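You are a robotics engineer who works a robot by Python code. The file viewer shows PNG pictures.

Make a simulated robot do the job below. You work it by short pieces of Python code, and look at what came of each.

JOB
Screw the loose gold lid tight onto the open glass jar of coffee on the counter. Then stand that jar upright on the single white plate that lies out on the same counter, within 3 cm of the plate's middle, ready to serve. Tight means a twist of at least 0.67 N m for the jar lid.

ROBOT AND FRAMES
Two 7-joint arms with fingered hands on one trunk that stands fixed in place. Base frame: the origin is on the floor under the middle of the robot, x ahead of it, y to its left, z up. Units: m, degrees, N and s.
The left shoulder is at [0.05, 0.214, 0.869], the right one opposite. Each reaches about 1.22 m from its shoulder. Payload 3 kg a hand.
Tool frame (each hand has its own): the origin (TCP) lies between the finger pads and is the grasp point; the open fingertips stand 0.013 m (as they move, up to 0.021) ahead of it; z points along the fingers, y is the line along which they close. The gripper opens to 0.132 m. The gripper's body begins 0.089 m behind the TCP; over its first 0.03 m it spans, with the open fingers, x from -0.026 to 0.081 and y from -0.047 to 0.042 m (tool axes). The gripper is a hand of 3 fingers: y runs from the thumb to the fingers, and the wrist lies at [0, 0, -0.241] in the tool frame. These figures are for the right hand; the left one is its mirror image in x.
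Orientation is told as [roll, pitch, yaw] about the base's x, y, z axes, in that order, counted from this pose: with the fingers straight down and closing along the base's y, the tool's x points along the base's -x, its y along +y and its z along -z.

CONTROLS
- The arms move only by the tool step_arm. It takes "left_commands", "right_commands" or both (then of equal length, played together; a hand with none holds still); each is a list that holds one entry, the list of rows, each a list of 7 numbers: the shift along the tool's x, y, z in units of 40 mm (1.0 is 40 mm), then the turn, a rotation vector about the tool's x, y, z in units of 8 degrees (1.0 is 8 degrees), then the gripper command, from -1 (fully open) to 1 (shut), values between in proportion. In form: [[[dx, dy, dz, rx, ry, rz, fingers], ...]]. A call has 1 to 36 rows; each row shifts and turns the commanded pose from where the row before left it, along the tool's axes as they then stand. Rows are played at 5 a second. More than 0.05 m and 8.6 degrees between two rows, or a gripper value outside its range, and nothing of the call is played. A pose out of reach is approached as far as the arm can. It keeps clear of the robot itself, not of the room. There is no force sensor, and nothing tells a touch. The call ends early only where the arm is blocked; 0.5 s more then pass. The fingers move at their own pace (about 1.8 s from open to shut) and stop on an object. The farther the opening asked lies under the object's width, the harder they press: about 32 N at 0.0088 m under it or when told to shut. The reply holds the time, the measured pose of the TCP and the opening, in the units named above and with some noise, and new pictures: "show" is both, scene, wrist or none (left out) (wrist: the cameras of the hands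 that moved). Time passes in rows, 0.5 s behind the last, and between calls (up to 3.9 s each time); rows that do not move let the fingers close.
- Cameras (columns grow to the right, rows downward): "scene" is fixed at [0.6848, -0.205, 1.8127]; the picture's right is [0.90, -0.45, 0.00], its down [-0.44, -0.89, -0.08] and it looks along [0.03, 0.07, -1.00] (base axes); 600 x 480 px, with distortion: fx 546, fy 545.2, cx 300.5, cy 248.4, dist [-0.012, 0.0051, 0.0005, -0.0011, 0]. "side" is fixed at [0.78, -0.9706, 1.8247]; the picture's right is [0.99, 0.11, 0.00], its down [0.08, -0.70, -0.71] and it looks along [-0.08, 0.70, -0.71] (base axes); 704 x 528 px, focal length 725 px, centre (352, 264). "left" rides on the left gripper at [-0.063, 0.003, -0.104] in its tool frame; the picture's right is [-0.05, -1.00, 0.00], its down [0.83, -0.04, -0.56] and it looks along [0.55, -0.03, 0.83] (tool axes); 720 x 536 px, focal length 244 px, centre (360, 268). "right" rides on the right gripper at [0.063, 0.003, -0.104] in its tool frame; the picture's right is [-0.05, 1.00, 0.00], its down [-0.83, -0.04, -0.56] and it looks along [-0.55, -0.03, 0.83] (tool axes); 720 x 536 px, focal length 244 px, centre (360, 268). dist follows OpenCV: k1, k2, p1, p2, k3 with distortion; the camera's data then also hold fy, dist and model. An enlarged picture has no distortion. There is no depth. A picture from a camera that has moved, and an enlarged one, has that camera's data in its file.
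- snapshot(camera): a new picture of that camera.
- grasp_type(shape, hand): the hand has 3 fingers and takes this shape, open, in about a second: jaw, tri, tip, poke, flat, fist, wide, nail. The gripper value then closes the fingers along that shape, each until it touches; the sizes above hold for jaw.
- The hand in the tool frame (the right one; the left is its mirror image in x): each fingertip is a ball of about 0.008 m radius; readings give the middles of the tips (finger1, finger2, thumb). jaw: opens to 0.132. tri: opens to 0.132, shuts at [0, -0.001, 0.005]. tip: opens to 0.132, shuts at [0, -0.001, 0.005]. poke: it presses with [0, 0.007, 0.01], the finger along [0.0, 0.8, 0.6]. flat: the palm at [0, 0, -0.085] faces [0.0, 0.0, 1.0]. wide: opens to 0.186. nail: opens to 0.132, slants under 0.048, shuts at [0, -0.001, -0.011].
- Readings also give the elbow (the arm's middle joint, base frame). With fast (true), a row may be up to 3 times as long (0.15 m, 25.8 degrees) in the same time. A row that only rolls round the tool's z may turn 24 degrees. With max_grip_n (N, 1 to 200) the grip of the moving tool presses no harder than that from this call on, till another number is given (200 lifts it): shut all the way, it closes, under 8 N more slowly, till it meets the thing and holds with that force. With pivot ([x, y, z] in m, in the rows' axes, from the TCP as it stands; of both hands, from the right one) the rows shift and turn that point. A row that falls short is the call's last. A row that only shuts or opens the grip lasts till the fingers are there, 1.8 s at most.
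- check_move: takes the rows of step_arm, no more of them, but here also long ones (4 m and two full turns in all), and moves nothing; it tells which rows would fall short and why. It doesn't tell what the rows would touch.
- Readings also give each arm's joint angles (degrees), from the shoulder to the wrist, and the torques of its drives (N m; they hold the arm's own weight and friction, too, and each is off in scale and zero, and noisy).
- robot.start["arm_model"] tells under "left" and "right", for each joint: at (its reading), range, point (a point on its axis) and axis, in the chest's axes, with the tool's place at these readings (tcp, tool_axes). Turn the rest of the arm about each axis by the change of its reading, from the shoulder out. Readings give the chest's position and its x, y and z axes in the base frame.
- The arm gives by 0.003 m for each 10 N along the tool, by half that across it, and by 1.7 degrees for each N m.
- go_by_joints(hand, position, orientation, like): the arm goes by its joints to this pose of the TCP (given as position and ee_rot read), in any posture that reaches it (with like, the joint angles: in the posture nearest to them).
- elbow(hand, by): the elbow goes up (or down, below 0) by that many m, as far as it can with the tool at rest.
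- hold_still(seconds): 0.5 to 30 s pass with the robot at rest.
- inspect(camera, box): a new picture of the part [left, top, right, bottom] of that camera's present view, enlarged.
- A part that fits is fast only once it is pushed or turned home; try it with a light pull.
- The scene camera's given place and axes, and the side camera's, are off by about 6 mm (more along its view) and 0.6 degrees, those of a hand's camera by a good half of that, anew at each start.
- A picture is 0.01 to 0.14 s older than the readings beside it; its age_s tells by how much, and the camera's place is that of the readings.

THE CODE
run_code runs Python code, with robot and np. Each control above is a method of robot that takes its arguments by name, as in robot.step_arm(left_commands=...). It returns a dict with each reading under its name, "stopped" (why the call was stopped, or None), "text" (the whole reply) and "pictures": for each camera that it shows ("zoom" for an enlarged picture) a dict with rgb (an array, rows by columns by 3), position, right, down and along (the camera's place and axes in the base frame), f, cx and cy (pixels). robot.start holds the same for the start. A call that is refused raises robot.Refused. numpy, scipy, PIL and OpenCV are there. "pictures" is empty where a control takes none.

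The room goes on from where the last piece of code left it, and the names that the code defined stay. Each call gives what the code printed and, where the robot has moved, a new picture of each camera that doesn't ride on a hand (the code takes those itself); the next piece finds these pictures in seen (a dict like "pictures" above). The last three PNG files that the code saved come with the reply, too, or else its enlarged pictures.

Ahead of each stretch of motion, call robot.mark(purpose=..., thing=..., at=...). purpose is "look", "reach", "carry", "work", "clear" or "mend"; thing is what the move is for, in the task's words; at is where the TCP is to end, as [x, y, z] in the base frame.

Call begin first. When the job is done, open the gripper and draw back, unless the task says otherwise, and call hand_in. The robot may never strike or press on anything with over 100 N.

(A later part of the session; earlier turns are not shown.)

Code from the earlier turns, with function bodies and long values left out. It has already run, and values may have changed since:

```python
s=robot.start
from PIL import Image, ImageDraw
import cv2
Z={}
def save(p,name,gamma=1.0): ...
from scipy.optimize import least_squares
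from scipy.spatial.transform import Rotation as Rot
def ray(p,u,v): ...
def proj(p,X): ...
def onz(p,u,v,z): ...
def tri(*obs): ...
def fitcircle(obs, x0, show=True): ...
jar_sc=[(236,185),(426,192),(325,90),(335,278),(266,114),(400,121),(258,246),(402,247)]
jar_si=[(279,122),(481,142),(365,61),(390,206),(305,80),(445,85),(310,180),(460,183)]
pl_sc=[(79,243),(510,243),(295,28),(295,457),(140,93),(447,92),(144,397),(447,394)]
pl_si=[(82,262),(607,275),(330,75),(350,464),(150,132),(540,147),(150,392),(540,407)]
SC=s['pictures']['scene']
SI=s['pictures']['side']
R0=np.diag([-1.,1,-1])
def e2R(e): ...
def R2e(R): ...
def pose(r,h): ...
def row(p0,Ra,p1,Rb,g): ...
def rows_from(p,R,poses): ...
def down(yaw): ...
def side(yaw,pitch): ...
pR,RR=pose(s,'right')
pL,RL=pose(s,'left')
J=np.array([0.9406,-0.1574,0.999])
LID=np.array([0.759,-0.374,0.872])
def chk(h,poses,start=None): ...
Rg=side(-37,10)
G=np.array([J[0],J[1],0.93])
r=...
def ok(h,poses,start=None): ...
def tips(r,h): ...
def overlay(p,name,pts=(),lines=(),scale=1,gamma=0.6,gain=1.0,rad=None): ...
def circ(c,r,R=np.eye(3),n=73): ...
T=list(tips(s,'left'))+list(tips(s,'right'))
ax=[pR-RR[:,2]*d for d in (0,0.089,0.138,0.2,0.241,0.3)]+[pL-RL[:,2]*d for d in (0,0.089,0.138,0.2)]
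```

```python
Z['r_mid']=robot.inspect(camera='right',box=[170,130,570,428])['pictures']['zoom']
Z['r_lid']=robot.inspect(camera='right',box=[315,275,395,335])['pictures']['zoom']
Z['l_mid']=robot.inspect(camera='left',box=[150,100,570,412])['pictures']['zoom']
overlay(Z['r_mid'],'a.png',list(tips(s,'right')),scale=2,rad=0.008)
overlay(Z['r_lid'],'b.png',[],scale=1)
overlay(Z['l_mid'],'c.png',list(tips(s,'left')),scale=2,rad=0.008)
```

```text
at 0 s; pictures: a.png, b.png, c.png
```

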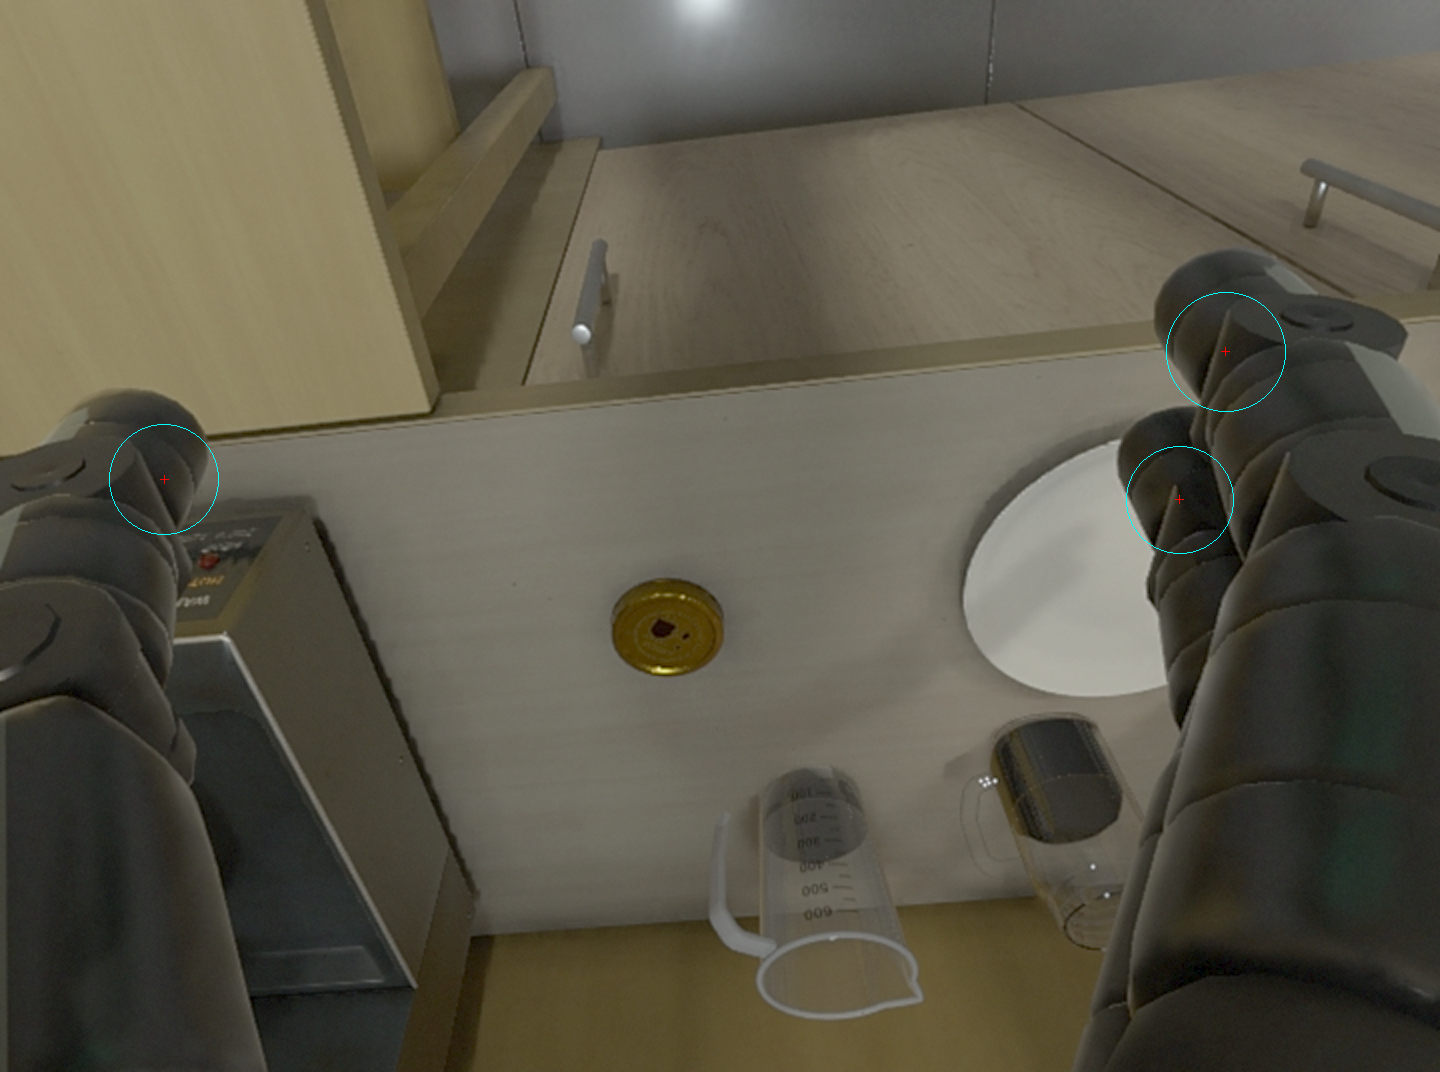

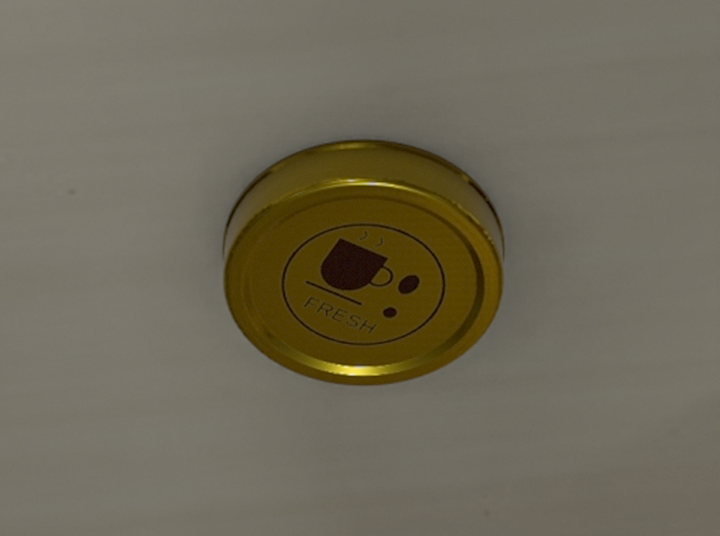

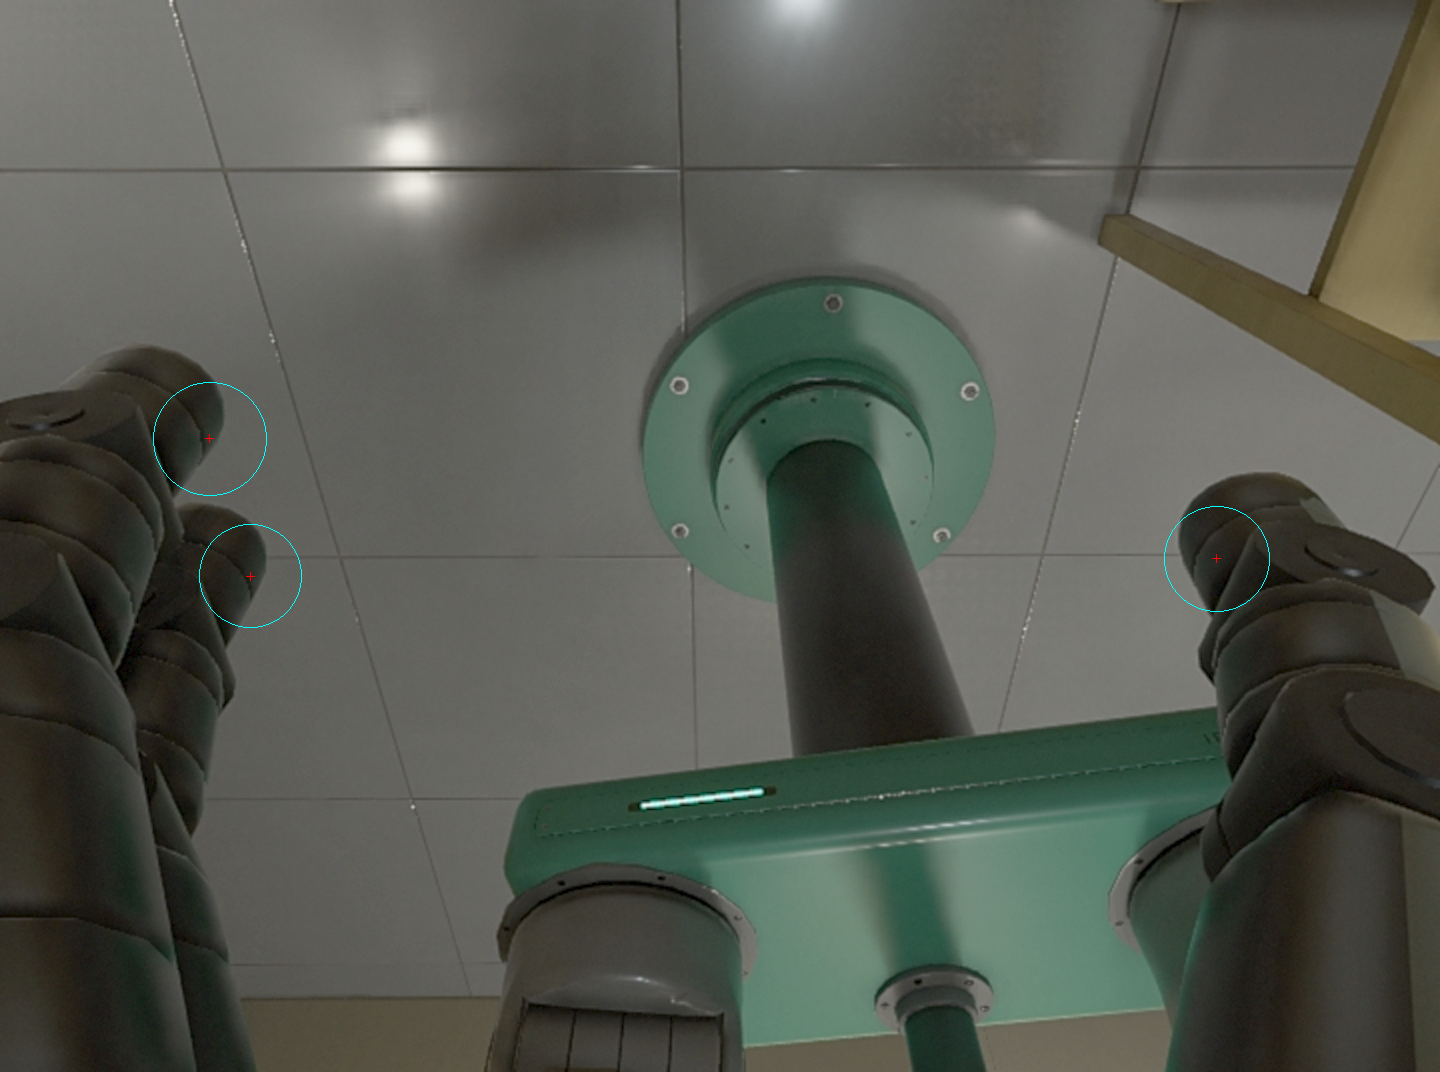

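```python
def montage(items,name,cols=4,w=352,gamma=0.6):
    # items: (label,pic) ; draws each picture at width w
    ims=[]
    for lab,p in items:
        a=p['rgb'];h,wd=a.shape[:2];c=min(h,wd)
        a=a[(h-c)//2:(h-c)//2+c,(wd-c)//2:(wd-c)//2+c]
        a=cv2.resize(a,(w,w),interpolation=cv2.INTER_AREA);a=(255*(a/255.)**gamma).astype(np.uint8)
        im=Image.fromarray(a);d=ImageDraw.Draw(im);d.text((3,3),lab,fill=(255,255,0));ims.append(im)
    rows=(len(ims)+cols-1)//cols;M=Image.new('RGB',(cols*w,rows*w))
    for i,im in enumerate(ims):M.paste(im,((i%cols)*w,(i//cols)*w))
    M.save(name)
def mont_uv(items,i,X,Y,cols=4,w=352):
    p=items[i][1];h,wd=p['rgb'].shape[:2];c=min(h,wd)
    return p,(wd-c)//2+(X-(i%cols)*w+0.5)*c/w-0.5,(h-c)//2+(Y-(i//cols)*w+0.5)*c/w-0.5
def zoomat(cam,u,v,hw=30):
    W,H={'scene':(600,480),'side':(704,528)}.get(cam,(720,536))
    u=int(min(max(u,hw),W-hw));v=int(min(max(v,hw),H-hw))
    z=robot.inspect(camera=cam,box=[u-hw,v-hw,u+hw,v+hw])['pictures']['zoom'];z['cam']=cam;return z
IT=[('A scene',zoomat('scene',192,237)),('A side',zoomat('side',173,254)),('A left',zoomat('left',349,149)),('A right',zoomat('right',452,84)),
('B scene',zoomat('scene',146,74)),('B side',zoomat('side',237,156)),('B left',zoomat('left',215,149)),('B right',zoomat('right',598,64)),
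('bolt scene',zoomat('scene',158,312)),('bolt side',zoomat('side',183,398)),('bolt left',zoomat('left',393,188)),('bolt right',zoomat('right',401,40))]
montage(IT,'a.png')
Z['bl_scene']=robot.inspect(camera='scene',box=[220,0,420,160])['pictures']['zoom']
Z['bl_side']=robot.inspect(camera='side',box=[360,70,620,265])['pictures']['zoom']
overlay(Z['bl_scene'],'b.png',scale=2);overlay(Z['bl_side'],'c.png',scale=2)
```

```text
at 0 s; pictures: a.png, b.png, c.png
```

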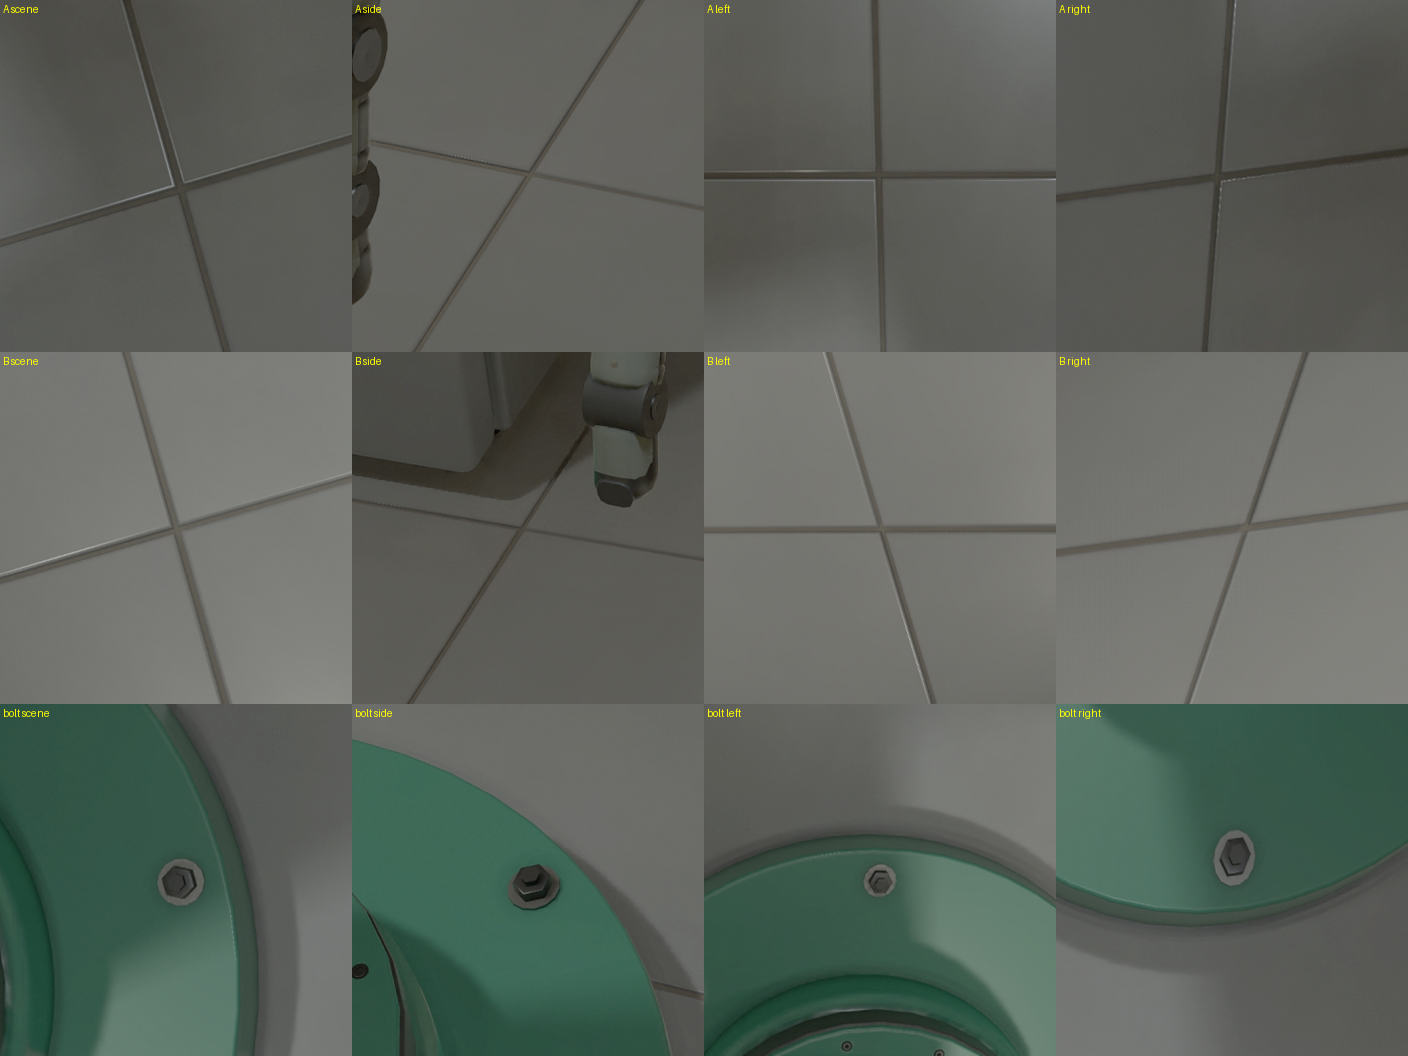

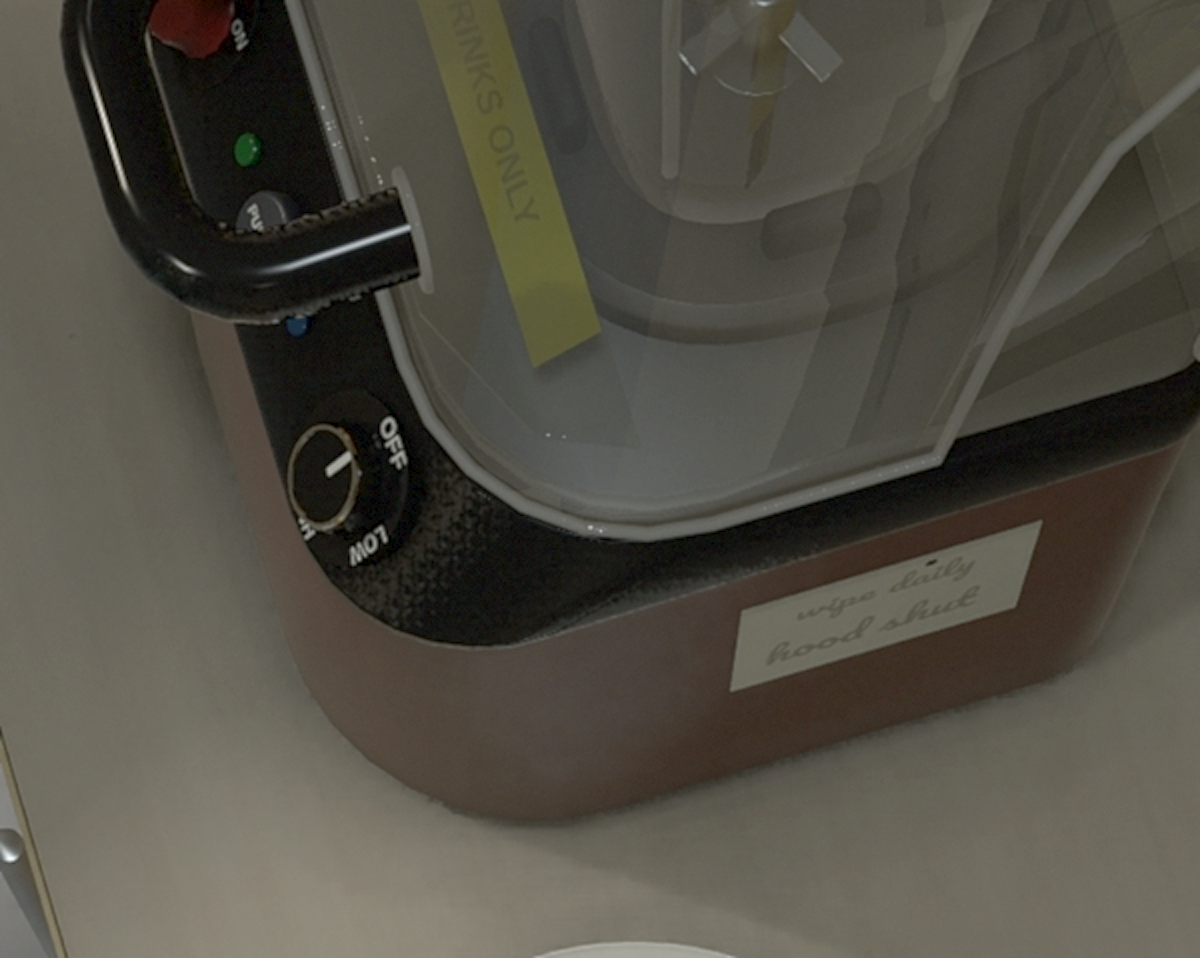

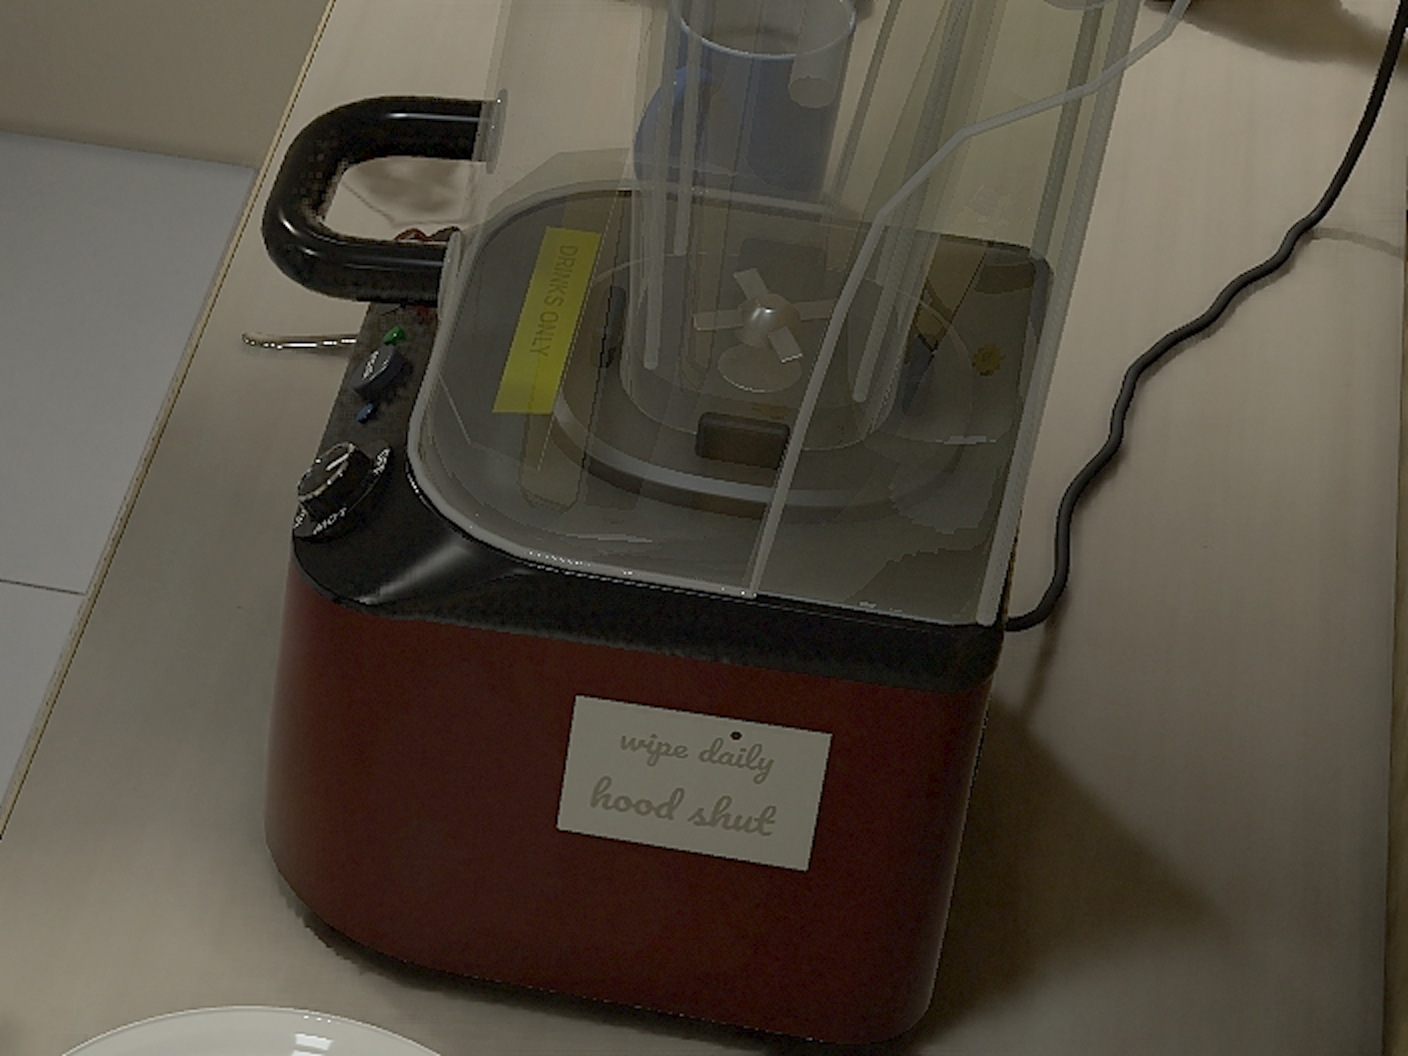

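```python
for k in Z:
    Z[k]['cam']='scene' if 'scene' in k else 'side' if 'side' in k else 'left' if k.startswith('l_') else 'right'
for k,p in s['pictures'].items(): p['cam']=k
CAMS=['scene','side','left','right'];CORR={c:np.zeros(6) for c in CAMS}
def fix(p,corr=None):
    c=(corr or CORR)[p['cam']];M=np.stack([p['right'],p['down'],p['along']],1)
    U,_,Vt=np.linalg.svd(M);M=U@Vt
    M2=M@Rot.from_rotvec(c[3:]).as_matrix();q=dict(p)
    q['position']=np.array(p['position'])+M@c[:3];q['right'],q['down'],q['along']=M2.T
    return q
PTS={};KNOWN=[];CIRC={};PRI=[]
def addp(n,p,u,v,sc=1,sig=0.0006): PTS.setdefault(n,[]).append((p,(u+.5)/sc-.5,(v+.5)/sc-.5,sig))
def addk(X,p,u,v,sc=1,sig=0.0015): KNOWN.append((np.array(X),p,(u+.5)/sc-.5,(v+.5)/sc-.5,sig))
for i,(n,X,Y) in enumerate([('A',180,188),('A',531,173),('A',878,175),('A',1218,177),('B',176,528),('B',522,527),('B',881,529),('B',1247,526),('bolt',181,882),('bolt',533,888),('bolt',880,880),('bolt',1234,858)]):
    addp(n,*mont_uv(IT,i,X,Y))
for n,a,b in [('lab1',(742,610),(577,696)),('lab2',(1042,520),(832,734)),('lab3',(1016,607),(807,870)),('lab4',(730,691),(558,828)),('labdot',(931,563),(735,735)),('tape1',(535,367),(493,412)),('tape2',(600,331),(553,414)),('green',(247,149),(394,335)),('blue',(297,324),(366,411)),('hood',(940,462),(752,596))]:
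    addp(n,Z['bl_scene'],*a,sc=2);addp(n,Z['bl_side'],*b,sc=2)
for n,a,b,c in [('dot',(322,202),(382,222),(390,312.5)),('bean',(277.5,188.5),(345,188),(408.5,284)),('cupA',(227,273),(244,229),(339,238.5)),('cupB',(245,218),(298,194),(388,258))]:
    addp(n,Z['lid_scene'],*a);addp(n,Z['lid_side'],*b);addp(n,Z['r_lid'],*c)
TL=tips(s,'left');TR=tips(s,'right')
for X,uv in zip([TR[2],TR[0],TR[1],TL[2],TL[1],TL[0]],[(513,1008),(690,737),(745,749),(939,548),(1045,369),(1090,376)]): addk(X,Z['hands_side'],*uv,sc=2)
for X,uv in [(TL[2],(665,865)),(TL[0],(581,268))]: addk(X,Z['hands_scene'],*uv,sc=2)
for X,uv in [(TR[0],(560,195)),(TR[1],(703,160))]: addk(X,Z['hands_scene2'],*uv,sc=2)
def angres(p,u,v,X):
    o,d=ray(p,u,v);w=X-o;w=w/np.linalg.norm(w)
    e1=np.cross(d,p['down']);e1/=np.linalg.norm(e1);e2=np.cross(d,e1)
    return np.array([w@e1,w@e2]),np.linalg.norm(X-o)
LM={}
def BA(verbose=True):
    names=[n for n in PTS if len(PTS[n])>1]
    x0=[CORR[c] for c in CAMS]+[LM[n] if n in LM else tri(*[(fix(p),u,v) for p,u,v,_ in PTS[n]])[0] for n in names]
    x0=np.concatenate(x0)
    def res(x,det=False):
        corr={c:x[6*i:6*i+6] for i,c in enumerate(CAMS)};out=[];cache={};info=[]
        def F(p):
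            if id(p) not in cache: cache[id(p)]=fix(p,corr)
            return cache[id(p)]
        for c in CAMS:
            k=1 if c in('scene','side') else 0.55
            out+=list(corr[c][:3]/(np.array([.004,.004,.007])*k))+list(corr[c][3:]/(np.radians(0.45)*k))
        for j,n in enumerate(names):
            X=x[24+3*j:27+3*j]
            for p,u,v,sig in PTS[n]:
                e,dist=angres(F(p),u,v,X)
                if p['cam'] in('left','right'): sig=np.sqrt(sig**2+0.001**2+(0.0004/dist)**2)
                out+=list(e/sig);info.append((n,p['cam'],np.round(e*dist*1000,1)))
            if n in('A','B'): out.append(X[2]/0.002)
            if n=='bolt': out.append(X[1]/0.001)
        for X,p,u,v,sig in KNOWN:
            e,dist=angres(F(p),u,v,X);out+=list(e*dist/sig);info.append(('known',p['cam'],np.round(e*dist*1000,1)))
        return info if det else np.array(out)
    r=least_squares(res,x0,x_scale=0.001,loss='soft_l1',f_scale=2)
    for i,c in enumerate(CAMS): CORR[c]=r.x[6*i:6*i+6]
    for j,n in enumerate(names): LM[n]=r.x[24+3*j:27+3*j]
    sd=np.sqrt(np.diag(np.linalg.inv(r.jac.T@r.jac)))
    if verbose:
        for i,c in enumerate(CAMS): print(c,np.round(CORR[c][:3]*1000,1),np.round(np.degrees(CORR[c][3:]),2),'sd',np.round(sd[6*i:6*i+3]*1000,1))
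        for j,n in enumerate(names): print(n,LM[n],np.round(sd[24+3*j:27+3*j]*1000,1))
        print([ (a,b,list(map(float,c))) for a,b,c in res(r.x,True) if np.abs(c).max()>1.0])
BA()
print('jar');JC=fitcircle([(fix(Z['jar_scene']),jar_sc),(fix(Z['jar_side']),jar_si)],[0.93,-0.2,1.0,0.03])
print('plate');PC=fitcircle([(fix(Z['plate_scene']),pl_sc),(fix(Z['plate_side']),pl_si)],[0.78,-0.1,0.9,0.1])
print('lid',tri((fix(Z['lid_scene']),289,237),(fix(Z['lid_side']),328,235),(fix(Z['r_lid']),363.5,284)))
print('bl handle',tri((fix(Z['bl_scene']),165/2,245/2),(fix(Z['bl_side']),295/2,250/2)))
print('warmer',tri((fix(SI),257,490),(fix(Z['r_mid']),225/2,637/2)),tri((fix(SC),548,455),(fix(Z['r_mid']),413/2,985/2)))
```

```text
scene [ 31.8  12.9 -15.6] [ 2.42 -2.69 -2.71] sd [6.2 3.  4.4]
side [ -17.3 -225.7    4.3] [-11.08   0.91  -1.13] sd [ 7.4 13.3  5.8]
left [-2.   1.4 11.7] [-1.8  -0.67 -3.24] sd [2.5 2.4 6.5]
right [ -6.3 -15.3   2.3] [0.88 2.92 0.1 ] sd [3.2 7.8 4. ]
A [ 0.3966  0.1839 -0.0002] [9.4 2.8 2. ]
B [0.4714 0.8009 0.001 ] [9.2 4.7 2.1]
bolt [ 0.1979 -0.0006 -0.0179] [10.3  1.1 20. ]
lab1 [0.8903 0.0946 0.9054] [ 2.7  4.8 10.7]
lab2 [0.9781 0.079  0.9179] [ 3.3  4.9 11. ]
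lab3 [0.9856 0.0864 0.8296] [ 3.6  4.9 11.4]
lab4 [0.8937 0.1021 0.8189] [ 3.1  4.8 11. ]
labdot [0.9468 0.0849 0.9048] [ 3.1  4.8 10.9]
tape1 [0.8509 0.1539 0.9826] [ 2.3  5.6 10.6]
tape2 [0.8713 0.1561 0.9823] [ 2.4  5.7 10.7]
green [0.8209 0.3249 0.8425] [ 2.7  7.7 12.4]
blue [0.8084 0.2431 0.8827] [ 2.4  6.4 11.2]
hood [0.9407 0.0841 0.9799] [ 3.   5.  10.8]
dot [ 0.7844 -0.3484  0.8123] [3.8 2.  9.3]
bean [ 0.7757 -0.3412  0.8121] [3.8 2.  9.3]
cupA [ 0.755  -0.3546  0.8129] [3.8 2.  9.3]
cupB [ 0.7654 -0.3443  0.8123] [3.8 1.9 9.3]
[('A', 'scene', [5.4, 0.1]), ('A', 'side', [-253.2, -286.3]), ('A', 'left', [-2.0, -2.6]), ('A', 'right', [-5.3, -2.3]), ('B', 'side', [-265.1, -128.8]), ('B', 'left', [-0.3, -1.1]), ('B', 'right', [-4.4, 3.1]), ('bolt', 'side', [7.7, 2.8]), ('bolt', 'left', [5.2, 3.3]), ('bolt', 'right', [6.3, -2.0]), ('lab3', 'side', [1.7, -0.2]), ('lab4', 'side', [3.1, -0.2]), ('tape1', 'side', [-2.8, 0.2]), ('tape2', 'side', [-2.4, 0.2]), ('blue', 'side', [1.8, -0.1]), ('hood', 'side', [-2.4, 0.3]), ('known', 'side', [-5.8, -38.4]), ('known', 'side', [0.1, -22.1]), ('known', 'side', [-0.8, -23.9]), ('known', 'side', [1.6, 10.1]), ('known', 'side', [2.7, 30.6]), ('known', 'side', [2.4, 27.9]), ('known', 'scene', [-3.1, 0.5]), ('known', 'scene', [-13.6, -5.3]), ('known', 'scene', [8.3, 0.7]), ('known', 'scene', [8.2, -0.4])]
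jar
[ 0.9604 -0.1174  0.952   0.0321] 0.004951002761956987
plate
[ 0.7973 -0.0487  0.7632  0.1075] 0.012517352522450273
lid (array([ 0.7732, -0.3529,  0.8117]), [0.0003, 0.0002, 0.0002])
bl handle (array([0.7747, 0.2372, 0.9678]), [0.0007, 0.0007])
warmer (array([ 0.5995, -0.5178,  0.9503]), [0.0037, 0.0037]) (array([ 0.9414, -0.5785,  0.9217]), [0.0048, 0.0048])
at 0 s; pictures: none, as the robot has not moved
```

```python
a_side=PTS['A'].pop(1);PTS['B'][1]=a_side
LM.clear()
for c in CAMS: CORR[c]=np.zeros(6)
BA()
def report():
    global JC,PC,LC
    print('jar');JC=fitcircle([(fix(Z['jar_scene']),jar_sc),(fix(Z['jar_side']),jar_si)],[0.93,-0.2,1.0,0.03])
    print('plate');PC=fitcircle([(fix(Z['plate_scene']),pl_sc),(fix(Z['plate_side']),pl_si)],[0.78,-0.1,0.9,0.1])
    LC=tri((fix(Z['lid_scene']),289,237),(fix(Z['lid_side']),328,235),(fix(Z['r_lid']),363.5,284));print('lid',LC);LC=LC[0]
report()
print('bl handle',tri((fix(Z['bl_scene']),165/2,245/2),(fix(Z['bl_side']),295/2,250/2)))
print('warmer',tri((fix(SI),257,490),(fix(Z['r_mid']),225/2,637/2)),tri((fix(SC),548,455),(fix(Z['r_mid']),413/2,985/2)))
```

```text
scene [ 25.8  19.1 -17.6] [ 2.6  -2.19 -1.29] sd [4.8 3.  3.9]
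side [-13.  -47.4  -8.5] [-2.47  0.77 -0.71] sd [5.6 3.4 5.4]
left [-1.7  2.8 -3.3] [-1.42 -1.21 -1.96] sd [2.4 2.8 3.9]
right [-1.6 -3.   2.3] [0.78 2.35 1.11] sd [2.  2.4 3.5]
A [0.4159 0.1841 0.0003] [7.7 2.7 2. ]
B [0.5022 0.8015 0.001 ] [7.9 4.3 2.1]
bolt [ 0.2349 -0.0013  0.0908] [ 7.7  1.3 15.8]
lab1 [0.8829 0.0643 0.9716] [2.  2.9 4.1]
lab2 [0.9667 0.0501 0.9768] [2.4 3.1 4.6]
lab3 [0.9688 0.0512 0.912 ] [2.6 3.1 4.7]
lab4 [0.8832 0.0657 0.9079] [2.3 2.9 4.3]
labdot [0.9363 0.055  0.9684] [2.3 3.  4.4]
tape1 [0.8467 0.119  1.0463] [1.8 3.1 4. ]
tape2 [0.8659 0.1207 1.0461] [1.8 3.2 4.1]
green [0.8142 0.2399 0.9843] [1.8 3.7 4.2]
blue [0.8046 0.1833 0.9922] [1.7 3.3 4. ]
hood [0.9337 0.0588 1.0266] [2.2 3.  4.3]
dot [ 0.7778 -0.3506  0.8384] [3.1 1.8 3.4]
bean [ 0.7695 -0.3433  0.8384] [3.  1.7 3.4]
cupA [ 0.7495 -0.3561  0.8387] [3.  1.7 3.3]
cupB [ 0.7595 -0.3462  0.8384] [3.  1.7 3.3]
[('A', 'scene', [0.2, -1.4]), ('A', 'left', [1.8, 1.3]), ('B', 'side', [-508.6, -0.5]), ('B', 'left', [1.0, -1.3]), ('B', 'right', [0.1, 8.2]), ('bolt', 'scene', [4.0, 3.3]), ('bolt', 'side', [0.2, -96.0]), ('bolt', 'left', [-1.5, -1.4]), ('bolt', 'right', [-8.6, -4.4]), ('lab3', 'side', [1.5, -0.2]), ('lab4', 'side', [1.6, -0.2]), ('tape1', 'side', [-1.7, 0.2]), ('known', 'side', [-2.7, -3.1]), ('known', 'side', [-1.1, -1.4]), ('known', 'side', [-0.3, 5.5]), ('known', 'side', [0.8, 7.9]), ('known', 'side', [1.2, 6.2]), ('known', 'scene', [-1.6, -2.1]), ('known', 'scene', [-8.7, -8.8]), ('known', 'scene', [4.7, -1.1]), ('known', 'scene', [4.6, -1.6])]
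jar
[ 0.9547 -0.1293  0.9699  0.0321] 0.0020109878986529356
plate
[ 0.7917 -0.0663  0.8375  0.1029] 0.002987727625793149
lid (array([ 0.7669, -0.3547,  0.8377]), [0.0002, 0.0001, 0.0002])
bl handle (array([0.7747, 0.1839, 1.0582]), [0.0001, 0.0001])
warmer (array([ 0.6081, -0.5271,  0.9506]), [0.0009, 0.0009]) (array([ 0.927, -0.579,  0.941]), [0.0022, 0.0022])
at 0 s; pictures: none, as the robot has not moved
```

```python
for n in ('A','B'):
    for p,u,v,_ in PTS[n]: print(n,p['cam'],onz(p,u,v,0))
for p,u,v,_ in PTS['bolt']: print('bolt',p['cam'],onz(p,u,v,0.03))
print(onz(IT[5][1],*mont_uv(IT,5,522,527)[1:],0))
```

```text
A scene [0.4401 0.1104 0.    ]
A left [0.4402 0.1336 0.    ]
A right [0.4218 0.1198 0.    ]
B scene [0.5422 0.6946 0.    ]
B side [-0.0652  0.8374  0.    ]
B left [0.5396 0.7311 0.    ]
B right [0.5163 0.7099 0.    ]
bolt scene [ 0.2425 -0.0616  0.03  ]
bolt side [0.1532 0.206  0.03  ]
bolt left [ 0.2407 -0.0461  0.03  ]
bolt right [ 0.2267 -0.0535  0.03  ]
[0.0297 1.4408 0.    ]
at 0 s; pictures: none, as the robot has not moved
```

```python
PTS['C']=[PTS['B'].pop(1)];addp('C',Z['l_mid'],341,557,sc=2,sig=0.001)
PTS['bolt2']=[PTS['bolt'].pop(1)];addp('bolt2',Z['l_mid'],679,385,sc=2,sig=0.001)
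PTS['bolt1']=PTS.pop('bolt')
addp('bolt2',SC,106,259,sig=0.0015)
LM.clear()
for c in CAMS: CORR[c]=np.zeros(6)
BA();report()
print('bl handle',tri((fix(Z['bl_scene']),165/2,245/2),(fix(Z['bl_side']),295/2,250/2)))
print('warmer',tri((fix(SI),257,490),(fix(Z['r_mid']),225/2,637/2)),tri((fix(SC),548,455),(fix(Z['r_mid']),413/2,985/2)))
```

```text
scene [  0.5   0.3 -13.8] [ 0.5  -0.38 -0.33] sd [2.1 2.2 2.5]
side [ 0.2 -2.8  2.6] [-0.26 -0.05  0.26] sd [2.7 2.9 3.8]
left [0.4 0.4 2.5] [-0.25  0.21  0.09] sd [2.1 2.1 3.3]
right [ 1.9  2.6 -1.3] [-0.28  0.23  0.37] sd [1.5 2.1 3. ]
A [0.4328 0.1295 0.0001] [3.3 3.3 2. ]
B [ 0.5312  0.7239 -0.    ] [3.5 4.3 2. ]
lab1 [0.8747 0.0381 0.9957] [1.4 1.8 2.6]
lab2 [0.9559 0.0244 0.998 ] [1.7 1.8 2.7]
lab3 [0.9562 0.0209 0.9419] [1.8 1.9 2.9]
lab4 [0.874  0.0351 0.9405] [1.5 1.8 2.8]
labdot [0.9262 0.0287 0.9914] [1.6 1.8 2.6]
tape1 [0.8405 0.0936 1.0665] [1.3 1.9 2.4]
tape2 [0.8591 0.0951 1.0658] [1.4 1.9 2.5]
green [0.8085 0.1956 1.0238] [1.3 2.4 2.9]
blue [0.7996 0.1472 1.0253] [1.2 2.1 2.7]
hood [0.925  0.0364 1.0427] [1.6 1.8 2.5]
dot [ 0.7691 -0.3654  0.8676] [1.6 1.4 2.4]
bean [ 0.7612 -0.3582  0.8675] [1.6 1.4 2.4]
cupA [ 0.7418 -0.3703  0.8679] [1.6 1.4 2.4]
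cupB [ 0.7515 -0.3608  0.8675] [1.6 1.4 2.4]
C [-0.0576  0.8149  0.0139] [10.  15.7 19.4]
bolt2 [0.1601 0.1846 0.0542] [ 4.7  4.6 10.2]
bolt1 [ 0.2401 -0.048   0.0524] [3.9 3.4 9.2]
[('bolt2', 'left', [0.1, -1.1]), ('bolt2', 'scene', [-1.8, 0.1]), ('known', 'side', [-1.0, 1.3]), ('known', 'side', [0.4, -1.1]), ('known', 'scene', [1.5, 2.2]), ('known', 'scene', [-0.2, -1.1])]
jar
[ 0.9447 -0.1471  0.984   0.0314] 0.0009613923297169882
plate
[ 0.7844 -0.0918  0.8739  0.0989] 0.000638885426123989
lid (array([ 0.7586, -0.3693,  0.867 ]), [0.0001, 0.0001, 0.0001])
bl handle (array([0.7718, 0.1522, 1.0849]), [0.0006, 0.0006])
warmer (array([ 0.6094, -0.5371,  0.9725]), [0.0009, 0.0009]) (array([ 0.9113, -0.5857,  0.9756]), [0.0001, 0.0001])
at 0 s; pictures: none, as the robot has not moved
```

```python
F=fix
# lid bottom edge, seen from side (near edge) and from right cam (near edge), scene (near edge)
lb=fitcircle([(F(Z['lid_side']),[(330,430),(260,417),(200,382),(400,420),(460,380),(166,335)]),(F(Z['r_lid']),[(360,141),(300,151),(250,185),(420,151),(470,180),(230,222),(499,222)]),(F(Z['lid_scene']),[(200,96),(160,132),(250,79),(135,185)])],[0.758,-0.369,0.854,0.034])
zc=lb[2]
def sup(c,a,n,yaw,z):
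    t=np.linspace(0,2*np.pi,145);r=a/(np.abs(np.cos(t))**n+np.abs(np.sin(t))**n)**(1/n);t=t+np.radians(yaw)
    return np.stack([c[0]+r*np.cos(t),c[1]+r*np.sin(t),z+0*t],1)
def handle(c,yaw,zc,pts):
    d=np.array([np.cos(np.radians(yaw-90)),np.sin(np.radians(yaw-90))]);return np.array([[*(c[:2]+d*r),zc+h] for r,h in pts])
L=[circ(JC[:3],0.0325),sup(JC,0.038,3,-9.5,zc+0.008),sup(JC,0.038,3,-9.5,zc+0.095),handle(JC,-9.5,zc,[(0.038,0.09),(0.06,0.087),(0.068,0.07),(0.068,0.045),(0.058,0.028),(0.038,0.025)])]
overlay(F(Z['jar_scene']),'a.png',lines=L,scale=2,gain=2);overlay(F(Z['jar_side']),'b.png',lines=L,scale=2,gain=2);overlay(F(Z['jar_r0']),'c.png',lines=L,scale=2,gain=1.5)
```

```text
[ 0.7588 -0.3693  0.8538  0.0359] 0.0006542358095445316
at 0 s; pictures: a.png, b.png, c.png
```

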